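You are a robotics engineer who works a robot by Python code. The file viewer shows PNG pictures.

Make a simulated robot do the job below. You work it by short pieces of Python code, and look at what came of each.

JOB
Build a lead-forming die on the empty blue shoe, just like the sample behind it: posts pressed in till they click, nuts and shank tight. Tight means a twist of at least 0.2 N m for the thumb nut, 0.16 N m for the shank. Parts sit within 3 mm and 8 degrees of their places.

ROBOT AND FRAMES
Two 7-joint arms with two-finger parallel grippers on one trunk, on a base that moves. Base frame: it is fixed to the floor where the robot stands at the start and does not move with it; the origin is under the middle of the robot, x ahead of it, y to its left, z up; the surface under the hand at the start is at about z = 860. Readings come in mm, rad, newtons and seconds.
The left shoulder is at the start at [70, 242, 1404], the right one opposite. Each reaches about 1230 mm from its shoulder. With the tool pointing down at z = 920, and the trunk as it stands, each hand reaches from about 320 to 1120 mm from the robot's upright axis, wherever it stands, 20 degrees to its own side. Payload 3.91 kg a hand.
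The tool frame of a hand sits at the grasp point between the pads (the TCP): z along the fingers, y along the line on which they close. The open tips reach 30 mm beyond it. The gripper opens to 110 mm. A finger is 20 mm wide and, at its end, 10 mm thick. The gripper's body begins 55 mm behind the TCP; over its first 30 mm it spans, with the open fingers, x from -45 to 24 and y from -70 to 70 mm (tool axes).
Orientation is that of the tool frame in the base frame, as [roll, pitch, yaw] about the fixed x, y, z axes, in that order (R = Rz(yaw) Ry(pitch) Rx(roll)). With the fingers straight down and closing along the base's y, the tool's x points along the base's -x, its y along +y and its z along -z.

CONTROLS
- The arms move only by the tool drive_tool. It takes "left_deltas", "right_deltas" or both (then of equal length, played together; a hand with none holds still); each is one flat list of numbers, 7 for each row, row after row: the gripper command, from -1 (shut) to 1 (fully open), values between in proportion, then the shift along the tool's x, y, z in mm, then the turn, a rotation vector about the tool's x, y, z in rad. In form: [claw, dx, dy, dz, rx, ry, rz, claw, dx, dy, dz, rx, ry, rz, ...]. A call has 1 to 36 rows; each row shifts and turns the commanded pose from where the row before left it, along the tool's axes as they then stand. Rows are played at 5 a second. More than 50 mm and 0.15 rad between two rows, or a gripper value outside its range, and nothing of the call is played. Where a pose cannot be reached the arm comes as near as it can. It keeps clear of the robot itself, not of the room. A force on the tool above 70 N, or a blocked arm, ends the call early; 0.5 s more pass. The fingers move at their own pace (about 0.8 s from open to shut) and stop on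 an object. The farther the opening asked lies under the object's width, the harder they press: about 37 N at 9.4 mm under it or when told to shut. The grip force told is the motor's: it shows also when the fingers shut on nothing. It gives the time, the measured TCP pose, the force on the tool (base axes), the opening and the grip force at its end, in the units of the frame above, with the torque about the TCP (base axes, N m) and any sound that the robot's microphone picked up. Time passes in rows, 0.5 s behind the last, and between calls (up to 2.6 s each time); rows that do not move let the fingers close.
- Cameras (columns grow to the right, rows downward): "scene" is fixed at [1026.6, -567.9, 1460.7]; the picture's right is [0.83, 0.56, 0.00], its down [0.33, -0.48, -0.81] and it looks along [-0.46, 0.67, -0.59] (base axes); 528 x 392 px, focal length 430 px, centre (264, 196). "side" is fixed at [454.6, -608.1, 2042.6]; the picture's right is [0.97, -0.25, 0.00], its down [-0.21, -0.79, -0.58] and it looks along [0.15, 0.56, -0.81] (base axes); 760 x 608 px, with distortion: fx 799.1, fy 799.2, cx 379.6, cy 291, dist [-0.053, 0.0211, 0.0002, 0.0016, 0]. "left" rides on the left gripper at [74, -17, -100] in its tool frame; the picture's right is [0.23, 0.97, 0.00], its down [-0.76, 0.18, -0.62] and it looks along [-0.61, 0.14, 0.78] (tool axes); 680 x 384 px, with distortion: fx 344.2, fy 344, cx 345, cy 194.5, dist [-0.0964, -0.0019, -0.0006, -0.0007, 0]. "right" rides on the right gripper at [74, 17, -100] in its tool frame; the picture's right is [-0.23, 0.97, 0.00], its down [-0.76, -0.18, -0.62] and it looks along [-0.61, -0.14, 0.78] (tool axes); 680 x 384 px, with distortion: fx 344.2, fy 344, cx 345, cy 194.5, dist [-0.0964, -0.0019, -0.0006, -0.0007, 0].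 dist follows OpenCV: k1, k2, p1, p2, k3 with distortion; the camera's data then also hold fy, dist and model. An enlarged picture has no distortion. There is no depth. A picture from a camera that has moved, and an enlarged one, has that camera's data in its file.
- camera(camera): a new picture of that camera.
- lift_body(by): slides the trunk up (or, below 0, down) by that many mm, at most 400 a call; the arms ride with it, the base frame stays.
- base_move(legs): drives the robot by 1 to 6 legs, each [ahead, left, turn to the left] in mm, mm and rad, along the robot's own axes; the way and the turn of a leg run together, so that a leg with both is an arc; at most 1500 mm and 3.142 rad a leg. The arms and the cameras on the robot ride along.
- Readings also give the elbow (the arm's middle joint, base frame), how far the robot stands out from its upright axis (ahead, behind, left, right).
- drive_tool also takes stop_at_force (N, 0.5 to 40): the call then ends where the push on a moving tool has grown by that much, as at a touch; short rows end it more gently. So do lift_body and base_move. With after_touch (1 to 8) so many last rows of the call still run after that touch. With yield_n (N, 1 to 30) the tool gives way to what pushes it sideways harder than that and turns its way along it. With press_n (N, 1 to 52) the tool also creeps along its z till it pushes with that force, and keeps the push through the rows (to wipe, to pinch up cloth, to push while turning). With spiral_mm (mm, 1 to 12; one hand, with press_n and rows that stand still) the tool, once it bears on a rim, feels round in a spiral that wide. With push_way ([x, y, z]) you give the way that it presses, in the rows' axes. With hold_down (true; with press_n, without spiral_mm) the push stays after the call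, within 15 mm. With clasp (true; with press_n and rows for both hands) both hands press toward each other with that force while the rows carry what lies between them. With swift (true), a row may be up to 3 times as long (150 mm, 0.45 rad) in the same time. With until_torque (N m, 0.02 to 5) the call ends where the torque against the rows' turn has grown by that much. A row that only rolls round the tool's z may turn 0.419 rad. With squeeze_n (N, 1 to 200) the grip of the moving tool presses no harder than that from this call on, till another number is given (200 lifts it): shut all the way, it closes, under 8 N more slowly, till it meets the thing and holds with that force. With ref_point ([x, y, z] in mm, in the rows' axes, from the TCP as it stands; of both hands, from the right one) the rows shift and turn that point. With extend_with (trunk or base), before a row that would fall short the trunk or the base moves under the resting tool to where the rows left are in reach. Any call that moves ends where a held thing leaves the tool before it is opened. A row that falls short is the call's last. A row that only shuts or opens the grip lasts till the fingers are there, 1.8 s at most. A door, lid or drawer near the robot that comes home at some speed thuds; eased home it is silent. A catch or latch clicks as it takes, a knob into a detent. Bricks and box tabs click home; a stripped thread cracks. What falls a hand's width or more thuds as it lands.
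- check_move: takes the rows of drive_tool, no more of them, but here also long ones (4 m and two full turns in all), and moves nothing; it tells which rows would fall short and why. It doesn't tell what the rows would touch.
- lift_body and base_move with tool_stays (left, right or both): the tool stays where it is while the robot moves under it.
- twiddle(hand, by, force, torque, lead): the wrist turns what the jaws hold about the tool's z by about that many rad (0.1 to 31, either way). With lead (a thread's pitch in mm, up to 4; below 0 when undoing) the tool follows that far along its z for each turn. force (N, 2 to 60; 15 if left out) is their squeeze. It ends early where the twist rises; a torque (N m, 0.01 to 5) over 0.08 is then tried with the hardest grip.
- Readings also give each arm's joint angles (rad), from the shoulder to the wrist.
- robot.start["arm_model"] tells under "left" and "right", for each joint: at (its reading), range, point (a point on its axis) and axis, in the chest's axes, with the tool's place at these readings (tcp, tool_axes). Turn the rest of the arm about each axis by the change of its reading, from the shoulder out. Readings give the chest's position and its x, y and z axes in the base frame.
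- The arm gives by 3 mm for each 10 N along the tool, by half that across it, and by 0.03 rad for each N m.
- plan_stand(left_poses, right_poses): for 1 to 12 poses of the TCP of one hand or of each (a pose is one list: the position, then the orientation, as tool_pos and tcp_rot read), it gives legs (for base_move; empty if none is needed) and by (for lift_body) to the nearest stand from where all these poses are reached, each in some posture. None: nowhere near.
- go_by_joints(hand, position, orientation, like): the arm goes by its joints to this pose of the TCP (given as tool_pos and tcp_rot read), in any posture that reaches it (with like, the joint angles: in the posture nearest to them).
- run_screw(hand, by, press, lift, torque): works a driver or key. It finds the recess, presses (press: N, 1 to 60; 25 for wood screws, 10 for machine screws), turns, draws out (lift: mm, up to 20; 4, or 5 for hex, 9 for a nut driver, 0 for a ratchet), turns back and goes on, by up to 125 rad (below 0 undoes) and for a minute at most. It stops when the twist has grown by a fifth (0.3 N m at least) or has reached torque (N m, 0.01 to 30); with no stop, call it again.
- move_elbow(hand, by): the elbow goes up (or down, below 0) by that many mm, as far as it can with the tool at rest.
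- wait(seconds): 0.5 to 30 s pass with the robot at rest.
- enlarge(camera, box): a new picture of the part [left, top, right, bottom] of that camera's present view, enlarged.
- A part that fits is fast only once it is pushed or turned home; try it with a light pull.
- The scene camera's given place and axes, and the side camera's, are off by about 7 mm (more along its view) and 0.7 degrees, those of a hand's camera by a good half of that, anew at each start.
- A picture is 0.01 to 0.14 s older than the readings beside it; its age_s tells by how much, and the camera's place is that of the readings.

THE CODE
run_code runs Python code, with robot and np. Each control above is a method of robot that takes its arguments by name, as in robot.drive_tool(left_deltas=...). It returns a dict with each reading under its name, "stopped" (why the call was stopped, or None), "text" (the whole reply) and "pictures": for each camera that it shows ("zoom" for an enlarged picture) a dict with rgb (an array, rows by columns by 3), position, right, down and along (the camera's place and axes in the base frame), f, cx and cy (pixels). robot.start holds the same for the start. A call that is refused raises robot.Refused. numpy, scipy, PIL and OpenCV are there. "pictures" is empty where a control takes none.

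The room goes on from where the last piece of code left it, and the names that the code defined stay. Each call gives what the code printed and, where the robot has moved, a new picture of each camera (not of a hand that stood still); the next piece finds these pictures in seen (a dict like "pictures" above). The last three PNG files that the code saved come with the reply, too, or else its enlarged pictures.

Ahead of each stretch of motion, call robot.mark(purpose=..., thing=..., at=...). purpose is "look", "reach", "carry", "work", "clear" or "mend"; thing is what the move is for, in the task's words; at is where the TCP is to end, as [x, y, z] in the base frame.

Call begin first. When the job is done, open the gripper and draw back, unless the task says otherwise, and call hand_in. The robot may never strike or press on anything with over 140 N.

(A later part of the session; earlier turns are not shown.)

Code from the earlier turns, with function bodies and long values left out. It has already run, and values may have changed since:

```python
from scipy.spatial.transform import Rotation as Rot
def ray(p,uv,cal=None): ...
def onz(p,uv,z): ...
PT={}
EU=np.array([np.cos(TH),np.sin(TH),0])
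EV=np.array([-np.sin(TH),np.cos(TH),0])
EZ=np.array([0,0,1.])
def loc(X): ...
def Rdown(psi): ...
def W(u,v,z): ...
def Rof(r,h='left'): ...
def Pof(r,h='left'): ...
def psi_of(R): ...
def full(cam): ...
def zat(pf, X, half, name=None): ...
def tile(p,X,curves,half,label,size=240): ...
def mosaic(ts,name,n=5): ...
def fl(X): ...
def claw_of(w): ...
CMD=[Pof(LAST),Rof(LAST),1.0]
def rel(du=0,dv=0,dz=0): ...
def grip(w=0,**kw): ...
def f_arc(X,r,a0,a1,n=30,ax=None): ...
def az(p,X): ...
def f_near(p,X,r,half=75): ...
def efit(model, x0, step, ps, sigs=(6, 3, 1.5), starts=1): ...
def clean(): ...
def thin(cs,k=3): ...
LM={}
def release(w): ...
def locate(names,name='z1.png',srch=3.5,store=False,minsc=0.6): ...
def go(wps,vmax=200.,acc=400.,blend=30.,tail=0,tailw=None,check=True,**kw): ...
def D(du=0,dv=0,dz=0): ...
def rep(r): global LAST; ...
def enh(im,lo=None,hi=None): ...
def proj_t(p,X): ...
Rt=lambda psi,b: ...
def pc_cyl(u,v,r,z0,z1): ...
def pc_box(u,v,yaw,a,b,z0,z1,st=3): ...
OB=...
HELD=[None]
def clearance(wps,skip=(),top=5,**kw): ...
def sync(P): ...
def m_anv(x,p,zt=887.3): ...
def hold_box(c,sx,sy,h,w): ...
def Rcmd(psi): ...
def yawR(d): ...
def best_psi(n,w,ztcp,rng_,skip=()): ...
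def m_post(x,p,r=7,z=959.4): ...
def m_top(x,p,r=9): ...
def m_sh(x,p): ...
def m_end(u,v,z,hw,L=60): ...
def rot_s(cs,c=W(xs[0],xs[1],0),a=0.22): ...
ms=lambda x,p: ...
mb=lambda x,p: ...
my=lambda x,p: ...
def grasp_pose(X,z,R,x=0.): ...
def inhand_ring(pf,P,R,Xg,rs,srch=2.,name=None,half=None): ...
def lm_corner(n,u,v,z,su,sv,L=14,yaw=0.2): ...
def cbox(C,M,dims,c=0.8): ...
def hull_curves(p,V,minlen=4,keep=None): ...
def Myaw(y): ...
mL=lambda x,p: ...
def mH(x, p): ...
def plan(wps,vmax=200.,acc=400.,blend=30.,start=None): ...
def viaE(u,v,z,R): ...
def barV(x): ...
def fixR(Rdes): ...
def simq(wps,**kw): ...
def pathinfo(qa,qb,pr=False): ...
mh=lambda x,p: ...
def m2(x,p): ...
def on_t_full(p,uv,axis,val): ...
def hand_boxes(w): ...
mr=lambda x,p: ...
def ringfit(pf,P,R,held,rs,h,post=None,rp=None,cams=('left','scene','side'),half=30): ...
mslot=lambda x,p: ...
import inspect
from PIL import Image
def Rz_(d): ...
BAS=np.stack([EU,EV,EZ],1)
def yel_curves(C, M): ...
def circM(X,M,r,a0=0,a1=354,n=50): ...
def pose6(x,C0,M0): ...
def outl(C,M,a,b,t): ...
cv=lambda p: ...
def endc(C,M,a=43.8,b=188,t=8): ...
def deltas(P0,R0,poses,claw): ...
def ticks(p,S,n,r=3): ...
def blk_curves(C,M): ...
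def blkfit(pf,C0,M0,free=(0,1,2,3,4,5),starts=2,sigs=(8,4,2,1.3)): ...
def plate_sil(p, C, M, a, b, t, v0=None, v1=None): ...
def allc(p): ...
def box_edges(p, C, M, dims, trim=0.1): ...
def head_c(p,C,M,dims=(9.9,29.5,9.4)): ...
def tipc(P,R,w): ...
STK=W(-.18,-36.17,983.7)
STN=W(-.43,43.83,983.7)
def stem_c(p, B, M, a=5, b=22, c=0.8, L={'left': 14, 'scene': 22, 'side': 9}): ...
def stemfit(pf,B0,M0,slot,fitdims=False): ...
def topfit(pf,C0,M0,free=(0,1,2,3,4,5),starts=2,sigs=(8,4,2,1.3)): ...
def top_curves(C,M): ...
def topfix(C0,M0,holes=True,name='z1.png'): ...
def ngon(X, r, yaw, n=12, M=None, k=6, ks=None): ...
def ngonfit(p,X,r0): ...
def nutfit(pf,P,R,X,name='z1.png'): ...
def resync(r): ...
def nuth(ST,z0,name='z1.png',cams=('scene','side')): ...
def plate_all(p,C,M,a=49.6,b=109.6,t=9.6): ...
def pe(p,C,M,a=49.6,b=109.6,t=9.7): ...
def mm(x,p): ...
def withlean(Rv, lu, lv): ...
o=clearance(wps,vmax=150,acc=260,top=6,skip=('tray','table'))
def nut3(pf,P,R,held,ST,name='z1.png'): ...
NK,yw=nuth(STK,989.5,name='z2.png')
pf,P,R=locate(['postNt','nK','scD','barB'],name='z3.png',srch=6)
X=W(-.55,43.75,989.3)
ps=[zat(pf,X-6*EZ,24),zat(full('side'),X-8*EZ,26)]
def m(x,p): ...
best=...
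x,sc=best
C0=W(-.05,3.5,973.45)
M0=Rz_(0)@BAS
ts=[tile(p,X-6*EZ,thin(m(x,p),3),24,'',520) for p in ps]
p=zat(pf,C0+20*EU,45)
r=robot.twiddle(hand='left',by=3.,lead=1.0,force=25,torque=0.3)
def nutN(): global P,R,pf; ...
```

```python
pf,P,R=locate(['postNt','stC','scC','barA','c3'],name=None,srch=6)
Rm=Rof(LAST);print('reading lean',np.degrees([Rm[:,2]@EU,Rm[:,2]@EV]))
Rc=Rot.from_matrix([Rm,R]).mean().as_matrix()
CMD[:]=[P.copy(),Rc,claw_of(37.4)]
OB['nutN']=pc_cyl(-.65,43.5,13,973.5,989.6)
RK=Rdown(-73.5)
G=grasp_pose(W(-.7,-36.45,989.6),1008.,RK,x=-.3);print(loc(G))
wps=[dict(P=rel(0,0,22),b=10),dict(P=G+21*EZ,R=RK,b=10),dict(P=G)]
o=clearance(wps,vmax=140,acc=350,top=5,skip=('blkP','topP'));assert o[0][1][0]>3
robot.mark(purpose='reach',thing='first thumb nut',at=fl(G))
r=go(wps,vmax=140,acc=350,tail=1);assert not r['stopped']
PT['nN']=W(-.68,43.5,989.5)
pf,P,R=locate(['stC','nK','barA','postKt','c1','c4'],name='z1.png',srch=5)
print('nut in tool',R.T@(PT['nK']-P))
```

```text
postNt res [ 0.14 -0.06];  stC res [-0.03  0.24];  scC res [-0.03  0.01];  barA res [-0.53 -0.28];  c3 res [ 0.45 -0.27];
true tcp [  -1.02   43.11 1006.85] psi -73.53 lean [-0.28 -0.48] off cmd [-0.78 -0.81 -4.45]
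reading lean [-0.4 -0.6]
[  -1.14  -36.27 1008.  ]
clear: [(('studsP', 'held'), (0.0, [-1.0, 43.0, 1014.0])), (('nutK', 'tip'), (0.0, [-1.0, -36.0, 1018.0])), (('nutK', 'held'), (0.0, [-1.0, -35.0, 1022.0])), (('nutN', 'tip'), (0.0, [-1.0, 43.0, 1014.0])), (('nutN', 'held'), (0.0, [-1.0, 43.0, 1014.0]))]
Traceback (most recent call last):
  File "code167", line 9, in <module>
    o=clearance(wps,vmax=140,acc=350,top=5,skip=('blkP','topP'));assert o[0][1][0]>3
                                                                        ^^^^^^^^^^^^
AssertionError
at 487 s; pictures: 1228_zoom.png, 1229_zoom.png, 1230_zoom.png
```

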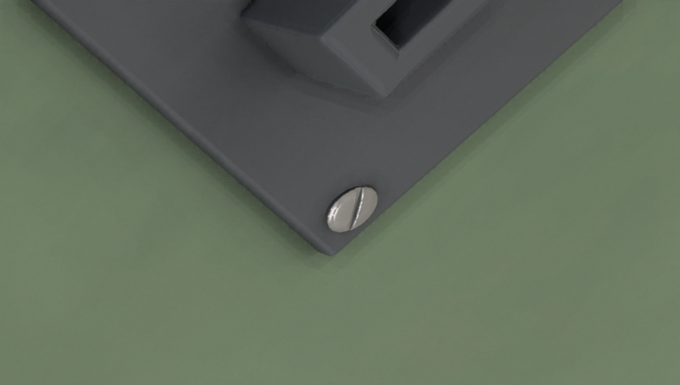

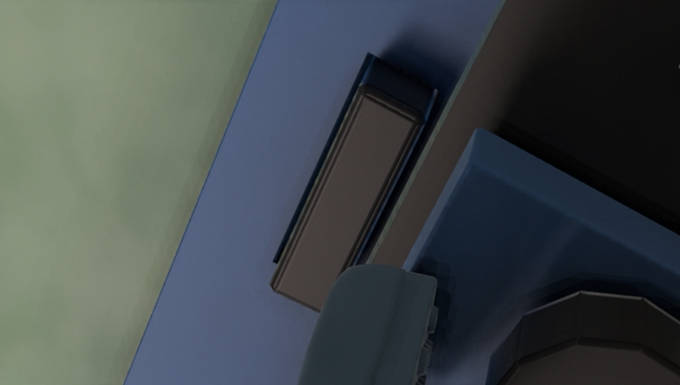

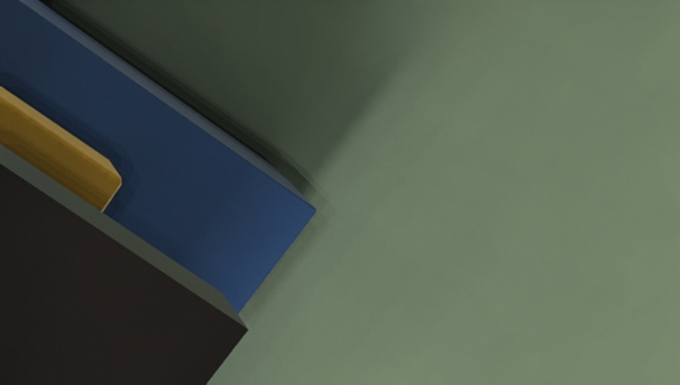

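```python
HELD[0]=None
o=clearance(wps,vmax=140,acc=350,top=5,skip=('blkP','topP'));assert o[0][1][0]>3
robot.mark(purpose='reach',thing='first thumb nut',at=fl(G))
r=go(wps,vmax=140,acc=350,tail=1);assert not r['stopped']
PT['nN']=W(-.68,43.5,989.5)
pf,P,R=locate(['stC','nK','barA','c2','c3'],name='z1.png',srch=5)
print('nut in tool',R.T@(PT['nK']-P))
```

```text
clear: [(('nutN', 'tip'), (4.7, [-1.0, 42.0, 1019.0])), (('nutK', 'tip'), (5.0, [-1.0, -36.0, 1008.0])), (('studsP', 'tip'), (15.0, [-1.0, 43.0, 1014.0])), (('puF', 'tip'), (17.1, [-1.0, -36.0, 1008.0])), (('nutK', 'finger'), (17.1, [-1.0, -36.0, 1008.0]))]
t 488.9 | tcp [  -1.53  -36.34 1007.3 ] psi -73.45 | F [-0.28 -0.57 -0.4 ] M [0.01, 0.04, 0.0] w 37.4 g 0.1
   q [0.412, 1.183, -0.576, 1.955, 1.189, -1.583, -0.578] elbow [-413.  255. 1213.]
   rows 9 miss [-0.39 -0.07 -0.7 ]
c2 out; c3 out;   stC res [ 0.35 -0.58];  nK res [0.2  0.42];  barA res [-0.33 -0.11];
true tcp [  -1.54  -35.48 1008.31] psi -73.61 lean [-0.    0.19] off cmd [-0.4   0.79  0.31]
nut in tool [-1.44  0.3  18.62]
at 489 s; pictures: scene, left, side, z1.png
```

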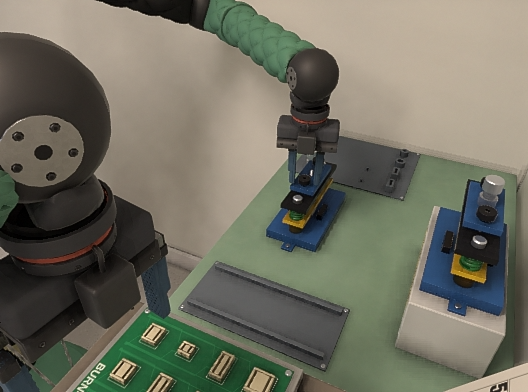

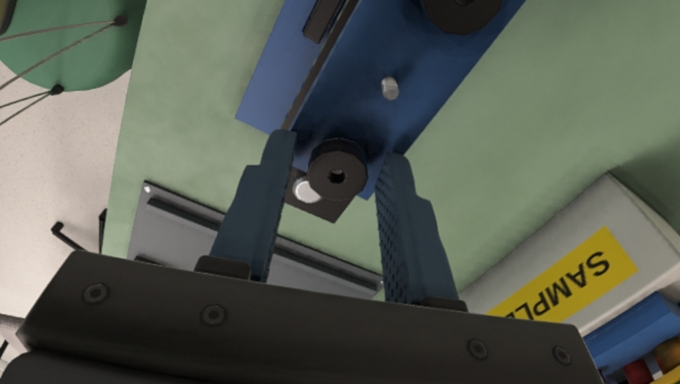

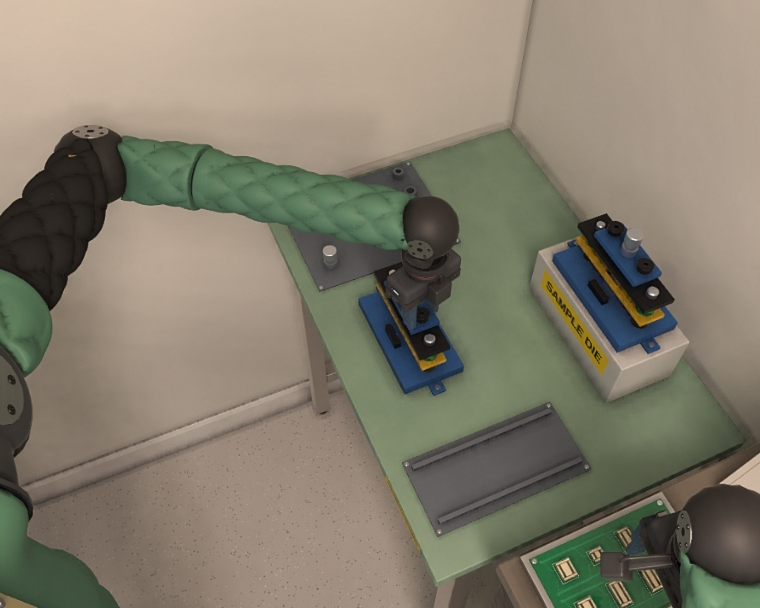

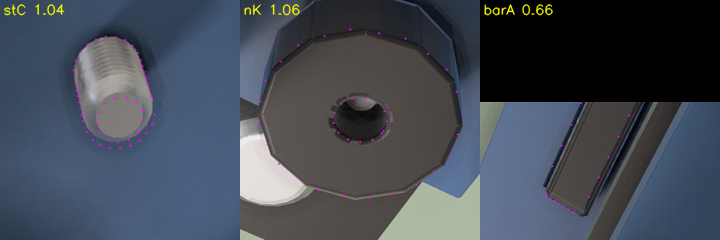

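```python
robot.mark(purpose='work',thing='first thumb nut',at=fl(CMD[0]))
r=robot.twiddle(hand='left',by=2.5,lead=1.0,force=25,torque=0.3);rep(r);print(r['stopped'])
NK,yw=nuth(STK,989.5,name='z1.png')
```

```text
t 501.1 | tcp [   0.46  -34.4  1008.4 ] psi 262.03 | F [ 0.41  0.04 -0.1 ] M [0.0, -0.01, 0.0] w 37.4 g 0.0
   q [0.443, 1.201, -0.618, 1.953, 1.204, -1.562, -1.002] elbow [-410.  261. 1224.]
   >> ['fingers rolled: 0.297', 'strokes: 2', 'stopped: the twist at the wrist rose to the torque asked for']
the twist at the wrist rose to the torque asked for
nut top [ -0.71 -36.63 989.49] yaw 16.862094365801227 1.0789994067618838
at 501 s; pictures: scene, left, side, z1.png
```

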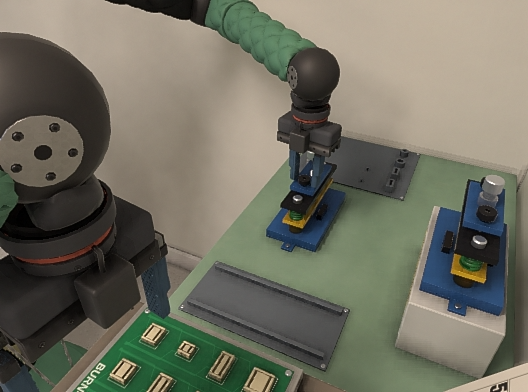

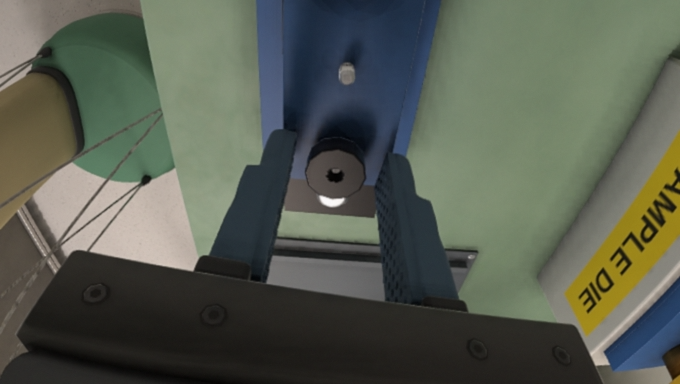

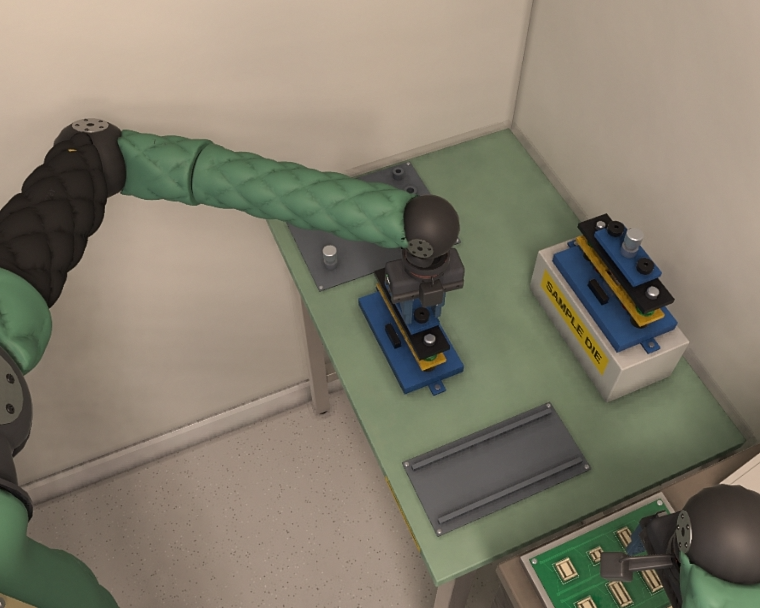

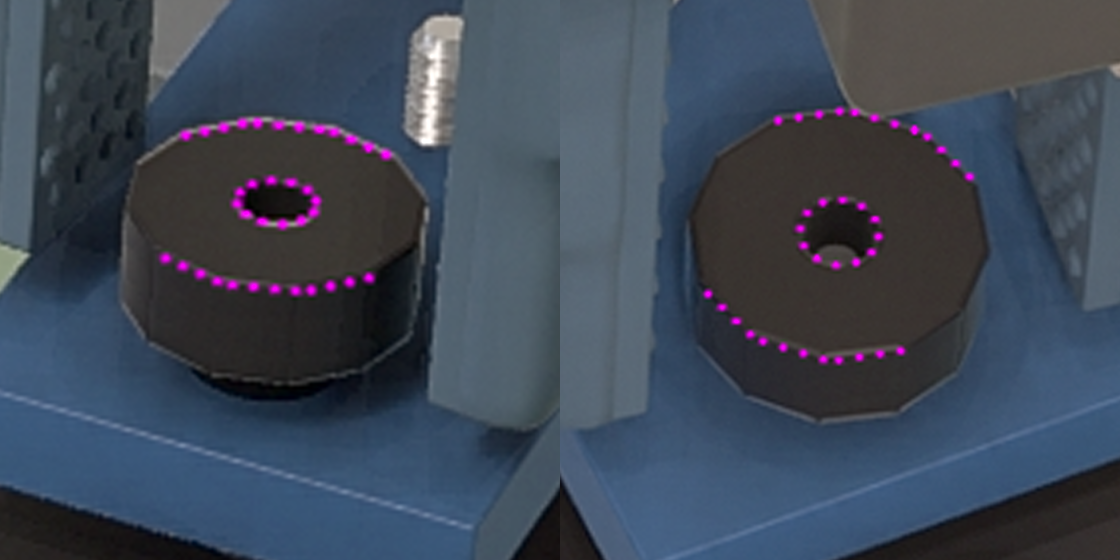

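```python
SH=W(-69.75,205.0,909.3)
L=np.array([loc(x) for x in OB['sampleTop']]);print(L.min(0),L.max(0))
fs={c:full(c) for c in('scene','side')}
def shc(p,T): return [f_arc(T-z*EZ,12.8,0,355,60) if z==1 else f_near(p,T-z*EZ,12.8,85) for z in(1,20,30,43.3)]
ts=[tile(zat(fs[c],SH-22*EZ,34),SH-22*EZ,thin(shc(fs[c],SH),3),32,c,480) for c in fs]
# sample shank by triangulation of rough pixel places
A=np.zeros((3,3));b=np.zeros(3)
for c,uv in(('scene',(492.5,180)),('side',(634,236))):
    Cc,d=ray(fs[c],uv);Mm=np.eye(3)-np.outer(d,d);A+=Mm;b+=Mm@Cc
SS=np.linalg.solve(A,b);print(loc(SS))
ts+=[tile(zat(fs[c],SS-30*EZ,50),SS-30*EZ,[],48,c,480) for c in fs]
mosaic(ts,'z1.png',n=2);clean()
```

```text
[ 281. -212. 1010.] [ 337.  -22. 1130.]
[ 305.72 -118.26 1127.37]
at 501 s; pictures: z1.png
```

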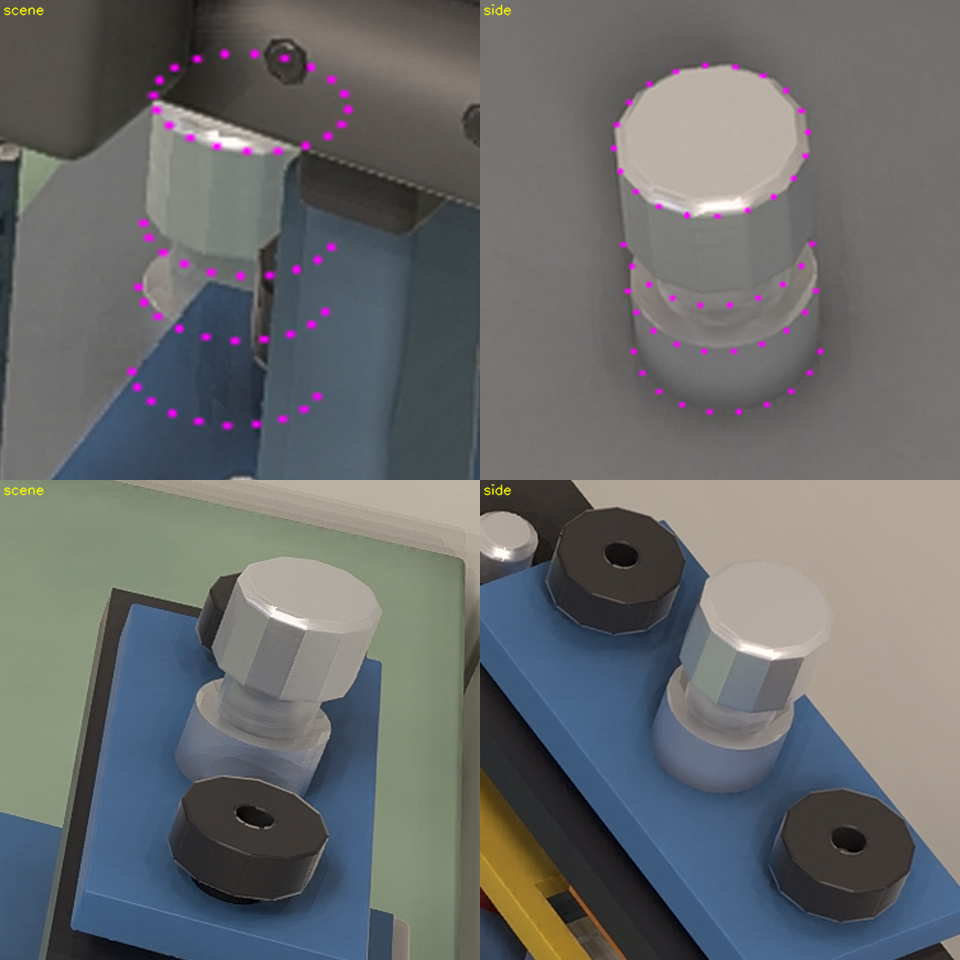

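```python
pf,P,R=locate(['stC','nK','barA','barB'],name='z2.png',srch=5)
Rm=Rof(LAST);print('reading lean',np.degrees([Rm[:,2]@EU,Rm[:,2]@EV]))
Rc=Rot.from_matrix([Rm,R]).mean().as_matrix()
CMD[:]=[(P+Pof(LAST))/2,Rc,claw_of(37.4)]
RS=Rdown(13.)
G=grasp_pose(SH,919.,RS,x=-.3);Hv=G+28*EZ;print(loc(G))
Rst=Rdown(psi_of(Rc))
wps=[dict(P=rel(0,0,26),R=Rst,b=9),dict(P=W(-48,110,1030),R=Rdown(-32),b=70),dict(P=Hv+D(-1,-8,28),R=RS,w=39,b=26),dict(P=Hv)]
o=clearance(wps,vmax=225,acc=400,top=6,skip=('blkP','topP'));simq(wps);assert o[0][1][0]>3
robot.mark(purpose='reach',thing='shank',at=fl(G))
r=go(wps,vmax=225,acc=400,tail=1,squeeze_n=200);assert not r['stopped']
```

```text
barA weak; barB weak;   stC res [-0.03 -0.23];  nK res [-0.    0.26];
true tcp [  -0.5   -33.77 1011.29] psi 261.94 lean [-0.31 -0.01] off cmd [0.64 2.5  3.29]
reading lean [-0.23 -0.14]
[-69.96 204.57 919.  ]
clear: [(('nutK', 'tip'), (5.7, [-0.0, -34.0, 1019.0])), (('shank', 'tip'), (9.8, [-70.0, 205.0, 947.0])), (('nutN', 'tip'), (12.7, [-29.0, 54.0, 1032.0])), (('studsP', 'tip'), (15.5, [-0.0, -34.0, 1015.0])), (('studC', 'tip'), (19.2, [-15.0, 10.0, 1034.0])), (('puN', 'tip'), (23.3, [-0.0, -34.0, 1015.0]))]
3 [ 0.45  1.22 -0.59  1.95  1.24 -1.58 -0.89] 0.0 [-414.  272. 1233.]
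7 [ 0.35  1.34 -0.55  1.94  1.3  -1.48 -0.52] 0.0 [-448.  297. 1280.]
11 [ 0.27  1.47 -0.55  1.92  1.38 -1.34 -0.15] 0.0 [-474.  314. 1340.]
15 [ 0.21  1.55 -0.6   1.87  1.43 -1.21  0.2 ] 0.0 [-487.  321. 1381.]
19 [ 0.17  1.6  -0.65  1.81  1.47 -1.1   0.54] 0.0 [-493.  322. 1400.]
22 [ 0.15  1.56 -0.67  1.76  1.46 -1.07  0.58] 0.0 [-491.  322. 1382.]
t 505.8 | tcp [-69.92 201.37 947.  ] psi 13.25 | F [-0.54  1.19  0.3 ] M [0.01, 0.01, -0.01] w 38.7 g 0.0
   q [0.073, 1.599, -0.613, 1.785, 1.466, -1.028, 0.602] elbow [-497.  317. 1400.]
   rows 22 miss [ 0.04 -3.2   0.  ]
at 506 s; pictures: scene, left, side, z2.png
```

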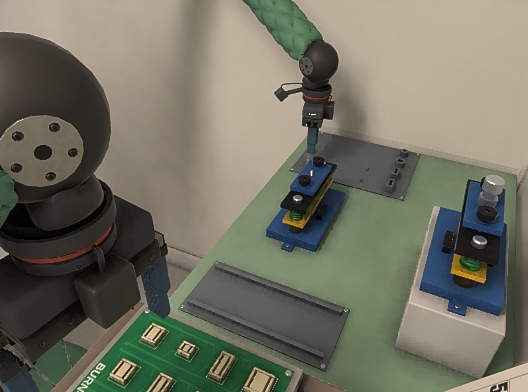

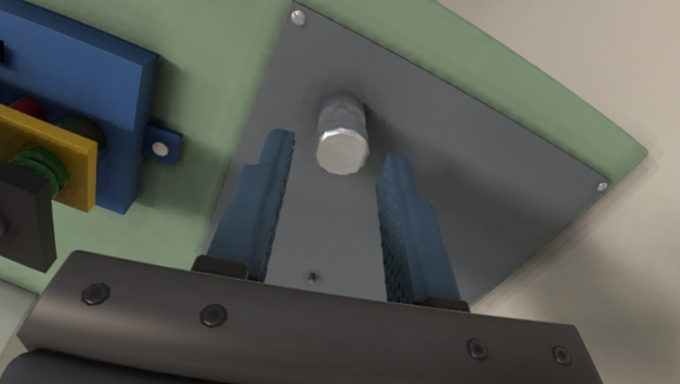

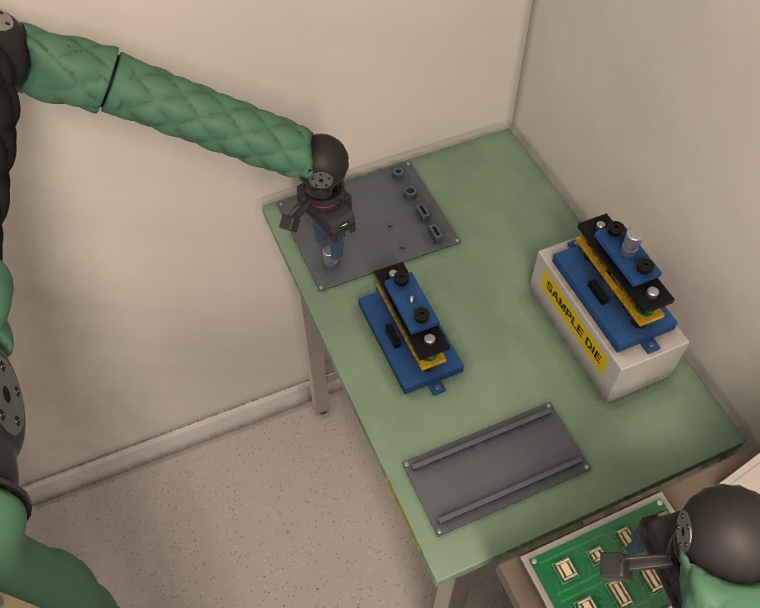

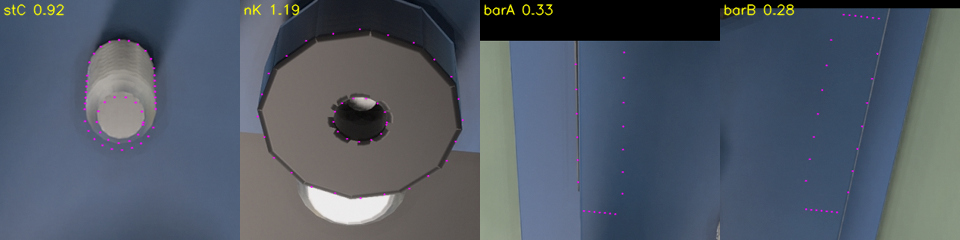

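```python
pf,P,R=locate(['scD','scA','c2','c3'],name='z2.png',srch=6)
def shank_c(p,T,yaw,M=None,ks=None):
    M=BAS if M is None else M;ax=M[:,2]
    return ngon(T-1.1*ax,12.56,yaw,M=M,ks=ks,k=8)+[f_near(p,T-43.3*ax,12.5,60)]
ps=[zat(pf,SH-15*EZ,30),zat(full('side'),SH-20*EZ,32)]
x,sc=efit(lambda x,p:shank_c(p,SH+D(*x[:3]),x[3]) if p['cam']=='left' else shank_c(p,SH+D(*x[:3]),x[3])[-1:],[0,0,0,13],[.4,.4,.4,2],ps,sigs=(5,2.5,1.3));print(x,sc)
SH2=SH+D(*x[:3]);print(loc(SH2),'in tool',R.T@(SH2-P))
mosaic([tile(p,SH-18*EZ,thin(shank_c(p,SH2,x[3]),2),30,'',520) for p in ps],'z1.png');clean()
```

```text
scD res [0.13 0.11];  scA res [-0.04 -0.03];  c2 res [ 0.01 -0.35];  c3 res [-0.41 -0.21];
true tcp [-70.7  201.91 946.69] psi 13.36 lean [0.31 0.18] off cmd [-0.74 -2.66 -0.31]
[ 0.5   0.29  2.87 -7.28] 0.5445331455581212
[-69.25 205.29 912.17] in tool [-1.98  2.89 34.54]
at 506 s; pictures: z2.png, z1.png
```

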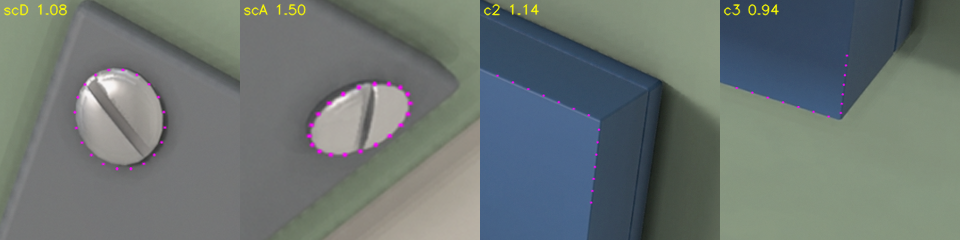

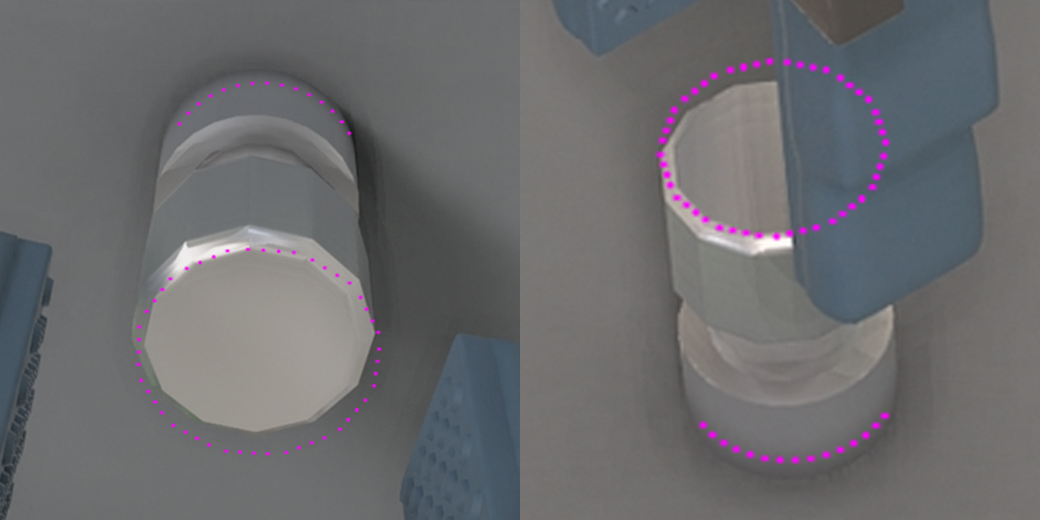

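```python
def shank_c(p,T,yaw,M=None,ri=11.4,zb=29.,ks=None):
    M=BAS if M is None else M;ax=M[:,2];a,d=az(p,T);k0=int(round((a-yaw)/30))
    o=[f_near(p,T-zb*ax,12.5,65)]+ngon(T-1.3*ax,12.56,yaw,M=M,ks=[k0-1,k0,k0+1] if p['cam']=='left' else [k0-2,k0-1],k=8)
    return o+ngon(T,ri,yaw,M=M,ks=ks if p['cam']=='left' else [k0-3,k0-2,k0-1],k=8)
x,sc=efit(lambda x,p:shank_c(p,SH+D(*x[:3]),x[3],ri=x[4],zb=x[5]),[0,0,0,13,11.4,29],[.3,.3,.3,1,.3,.5],ps,sigs=(3,1.5),starts=4);print(x,sc)
SH2=SH+D(*x[:3]);print(loc(SH2),'in tool',R.T@(SH2-P));SHP=x.copy()
mosaic([tile(p,SH-18*EZ,thin(shank_c(p,SH2,x[3],ri=x[4],zb=x[5]),2),30,'',520) for p in ps],'z1.png');clean()
```

```text
[-0.14 -0.68  0.97 14.07 10.98 29.69] 1.0178323633167827
[-69.89 204.32 910.27] in tool [-1.13  2.09 36.43]
at 506 s; pictures: z1.png
```

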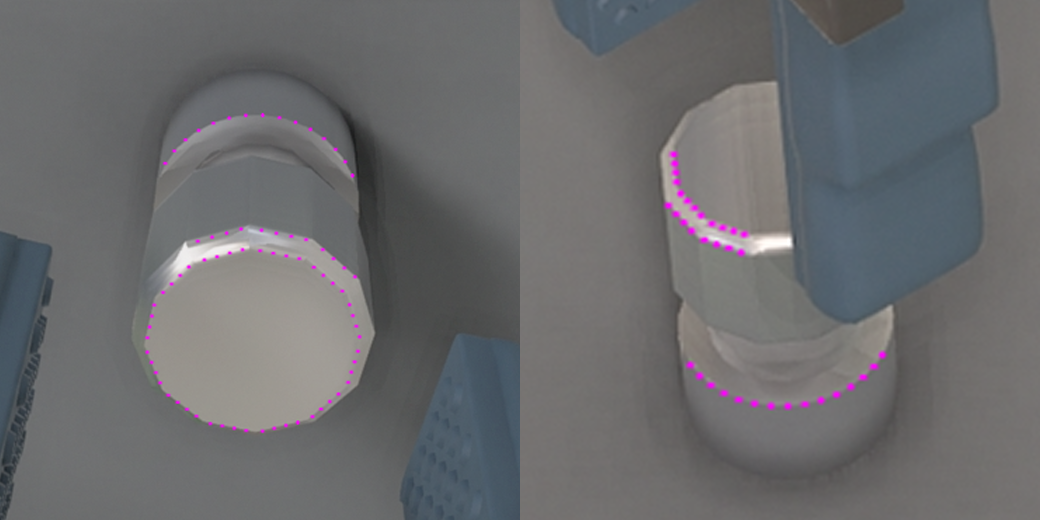

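```python
SH=W(-69.85,204.5,910.1)
RS=Rdown(13.6)
G=grasp_pose(SH,919.8,RS,x=-.3)
sync(P)
r=go([dict(P=rel(*(loc(G)-loc(P))[:2],-6),R=RS,b=5),dict(P=G)],vmax=70,acc=300,tail=1);assert not r['stopped']
pf,P,R=locate(['scD','scA','c2','c3'],name='z2.png',srch=6)
def shank_in(pf,P,R,T0,name='z1.png'):
    p=zat(pf,T0-10*EZ,28)
    m=lambda x,p:shank_c(p,T0+D(x[0],x[1],0),x[2],ri=11.,zb=29.7)
    x,sc=efit(m,[0,0,14],[.4,.4,1],[p],sigs=(5,3,1.5),starts=3);T=T0+D(x[0],x[1],0);print(x,sc,'in tool',R.T@(T-P))
    mosaic([tile(p,T0-10*EZ,thin(m(x,p),2),26,'',480)],name);clean();return R.T@(T-P)
held=shank_in(pf,P,R,SH)
```

```text
t 506.9 | tcp [-70.14 204.13 917.9 ] psi 13.71 | F [0.23 0.17 0.9 ] M [0.02, 0.04, 0.01] w 38.7 g 0.0
   q [0.068, 1.552, -0.614, 1.751, 1.435, -1.028, 0.599] elbow [-495.  314. 1372.]
   rows 5 miss [-0.08  0.06 -1.9 ]
  scD res [0.12 0.11];  scA res [-0.04 -0.04];  c2 res [ 0.   -0.29];  c3 res [-0.39 -0.18];
true tcp [-69.66 204.38 919.53] psi 13.79 lean [0.13 0.02] off cmd [ 0.4   0.31 -0.27]
[-0.03 -0.05 13.1 ] 1.0702394463213387 in tool [0.22 0.12 9.43]
at 507 s; pictures: scene, left, side, z2.png, z1.png
```

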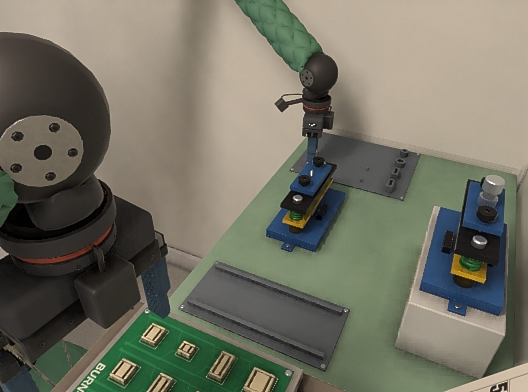

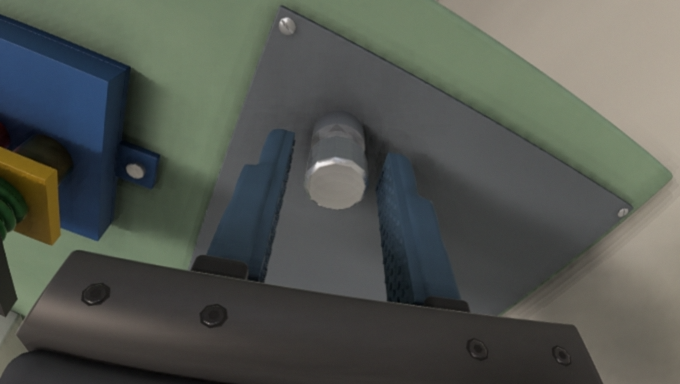

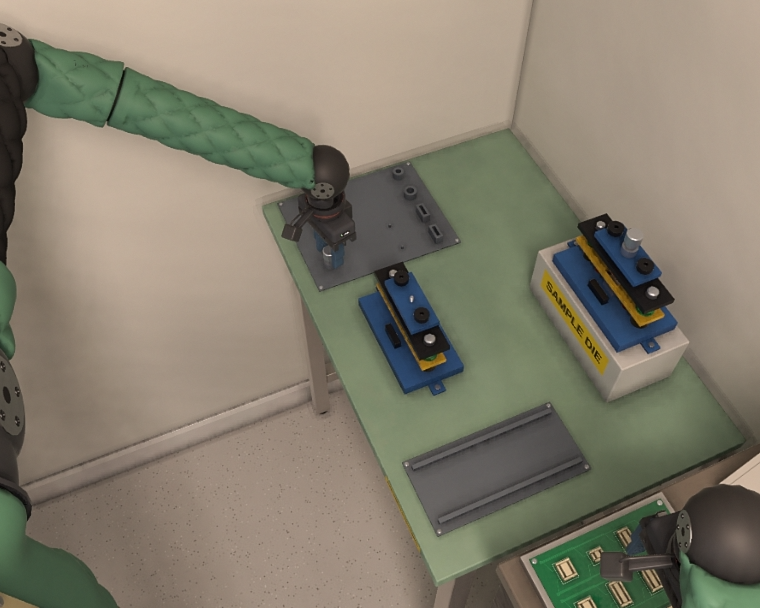

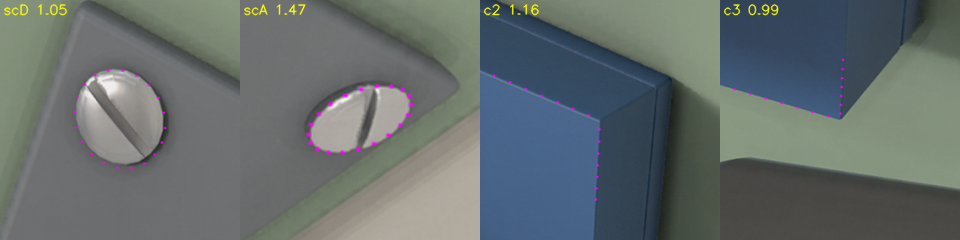

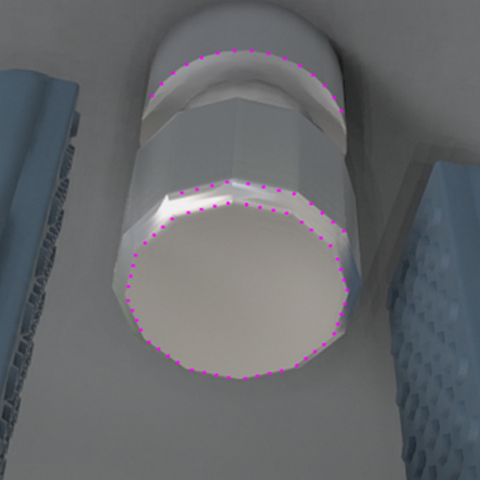

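```python
r=grip(0);assert 21<r['left_width']<27
held=np.array([.2,.35,9.45])
OB.pop('shank');hold_box(held,25,25,44.2,23.5)
sync(P);Rg=CMD[1]
SC=W(-.3,3.2,985.)
T=SC+D(0,0,7+44.2)-Rg@held;print(loc(T))
wps=[dict(P=rel(0,0,14),b=3),dict(P=rel(0,-1,60),b=36),dict(P=W(-42,115,1056),b=55),dict(P=T+D(-6,18,11),b=15),dict(P=T)]
o=clearance(wps,vmax=150,acc=250,top=6,skip=('tray','table'));simq(wps);assert o[0][1][0]>5
robot.mark(purpose='carry',thing='shank',at=fl(T-13*EZ))
r=go(wps,vmax=150,acc=250,tail=2);assert not r['stopped']
PT['nK']=NK;ywK=yw
LM['nK']=(lambda p:[f_arc(PT['nK'],3.35,0,354,40)]+ngon(PT['nK']-.4*EZ,12.56,ywK,k=6),15)
LM['nN']=(lambda p:[f_arc(PT['nN'],3.35,0,354,40)]+ngon(PT['nN']-.4*EZ,12.56,23.6,k=6),15)
pf,P,R=locate(['nK','nN','postKt','postNt','barA','c2','scC'],name='z2.png',srch=5)
```

```text
t 507.7 | tcp [-70.45 204.07 918.  ] psi 13.71 | F [ 0.52 -0.58 -0.5 ] M [0.01, -0.01, -0.01] w 24.8 g 36.4
   q [0.068, 1.552, -0.614, 1.751, 1.436, -1.03, 0.599] elbow [-495.  314. 1372.]
[  -0.02    2.91 1045.65]
clear: [(('studC', 'held'), (7.0, [-0.0, 3.0, 1046.0])), (('nutN', 'held'), (8.6, [-3.0, 12.0, 1051.0])), (('nutK', 'held'), (13.0, [-0.0, 3.0, 1046.0])), (('studsP', 'held'), (17.1, [-6.0, 21.0, 1054.0])), (('topP', 'held'), (18.5, [-0.0, 3.0, 1046.0])), (('nutK', 'tip'), (26.2, [-0.0, 3.0, 1046.0]))]
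3 [ 0.12  1.6  -0.56  1.83  1.48 -1.14  0.64] 0.0 [-492.  322. 1403.]
7 [ 0.38  1.36 -0.55  1.93  1.33 -1.49  0.84] 0.0 [-448.  300. 1293.]
10 [ 0.45  1.25 -0.58  1.93  1.26 -1.57  0.89] 0.0 [-418.  278. 1246.]
t 509.9 | tcp [ -46.17  127.69 1039.1 ] psi 13.71 | F [ 0.18 -0.13 -0.9 ] M [-0.02, 0.03, -0.01] w 0.0 g 28.8
   q [0.162, 1.581, -0.496, 1.916, 1.457, -1.244, 0.737] elbow [-493.  318. 1397.]
   >> ['heard: thud', 'stopped in row 9 (left hand): the held thing left the tool; the commanded pose is now the measured one']
   rows 16 miss [-0.47 -0.43 -0.55]
Traceback (most recent call last):
  File "code175", line 10, in <module>
    r=go(wps,vmax=150,acc=250,tail=2);assert not r['stopped']
                                             ^^^^^^^^^^^^^^^^
AssertionError
at 510 s; pictures: scene, left, side
```

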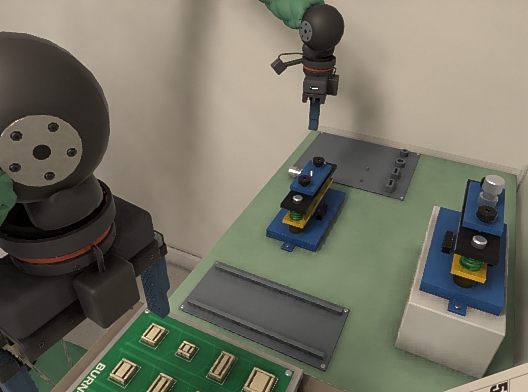

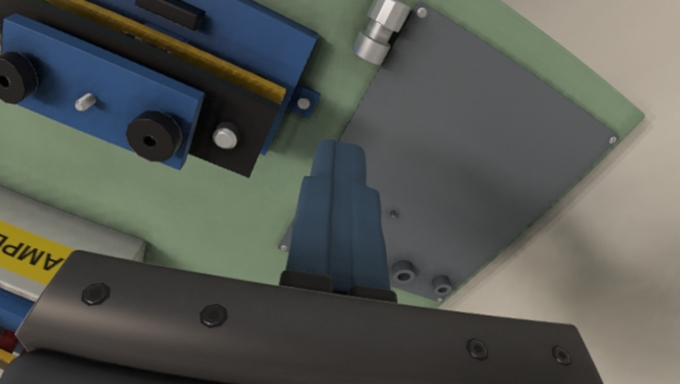

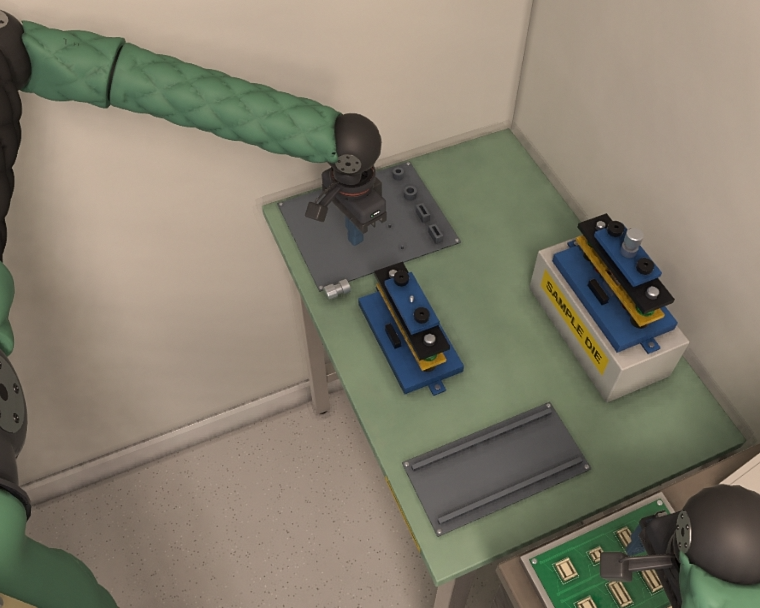

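```python
HELD[0]=None
CMD[:]=[Pof(LAST),Rof(LAST),-1.]
pf,P,R=locate(['nK','nN','postNt','scD','scA','c2','barA'],name='z2.png',srch=5)
fs={c:full(c) for c in('scene','side')}
X=onz(fs['side'],(337,289),874);print(loc(X))
ps=[zat(pf,X,40),zat(fs['scene'],X,45),zat(fs['side'],X,45)]
mosaic([tile(p,X,[],40,p['cam'],520) for p in ps],'z1.png')
L=np.array([loc(x) for x in OB['table']]);print(L.min(0),L.max(0))
L=np.array([loc(x) for x in OB['tray']]);print(L.min(0),L.max(0))
L=np.array([loc(x) for x in OB['shoe']]);print(L.min(0),L.max(0))
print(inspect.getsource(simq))
```

```text
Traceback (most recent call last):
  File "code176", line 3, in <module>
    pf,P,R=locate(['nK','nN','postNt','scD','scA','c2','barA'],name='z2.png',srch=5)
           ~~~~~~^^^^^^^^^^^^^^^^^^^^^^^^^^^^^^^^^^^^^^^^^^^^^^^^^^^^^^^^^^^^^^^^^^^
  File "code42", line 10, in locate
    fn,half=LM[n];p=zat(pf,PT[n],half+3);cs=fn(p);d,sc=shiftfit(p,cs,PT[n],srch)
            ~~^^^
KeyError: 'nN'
at 511 s; pictures: 1279_zoom.png
```

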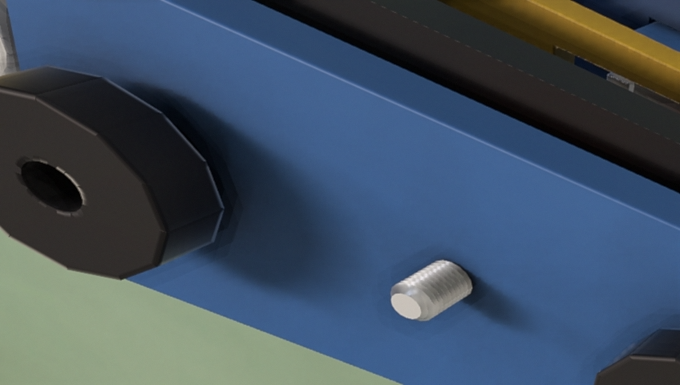

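```python
PT['nK']=NK;ywK=16.7
LM['nK']=(lambda p:[f_arc(PT['nK'],3.35,0,354,40)]+ngon(PT['nK']-.4*EZ,12.56,ywK,k=6),15)
LM['nN']=(lambda p:[f_arc(PT['nN'],3.35,0,354,40)]+ngon(PT['nN']-.4*EZ,12.56,23.6,k=6),15)
pf,P,R=locate(['nK','nN','postNt','scD','scA','c2','barA'],name='z2.png',srch=5)
fs={c:full(c) for c in('scene','side')}
X=onz(fs['side'],(337,289),874);print(loc(X))
ps=[zat(pf,X,40),zat(fs['scene'],X,45),zat(fs['side'],X,45)]
mosaic([tile(p,X,[],40,p['cam'],520) for p in ps],'z1.png')
Image.fromarray(fs['side']['rgb']).save('z3.png')
for k in('table','tray','shoe'):
    L=np.array([loc(x) for x in OB[k]]);print(k,L.min(0),L.max(0))
```

```text
nK res [0.02 0.13];  nN res [ 0.2  -0.21];  postNt res [-0.2  -0.24];  scD res [0.01 0.06];  scA res [ 0.   -0.03];  c2 res [-4.53 -0.21];  barA res [ 0.38 -0.32];
true tcp [ -46.59  127.88 1040.19] psi 13.74 lean [ 0.08 -0.08] off cmd [-0.42  0.19  1.09]
[-81.26 142.78 874.  ]
table [-141. -398.  850.] [415.  398.  861.3]
tray [-112.  156.  862.] [180. 394. 866.]
shoe [-55.65 -96.79 862.  ] [ 55.05 103.59 881.4 ]
at 511 s; pictures: z2.png, z1.png, z3.png
```

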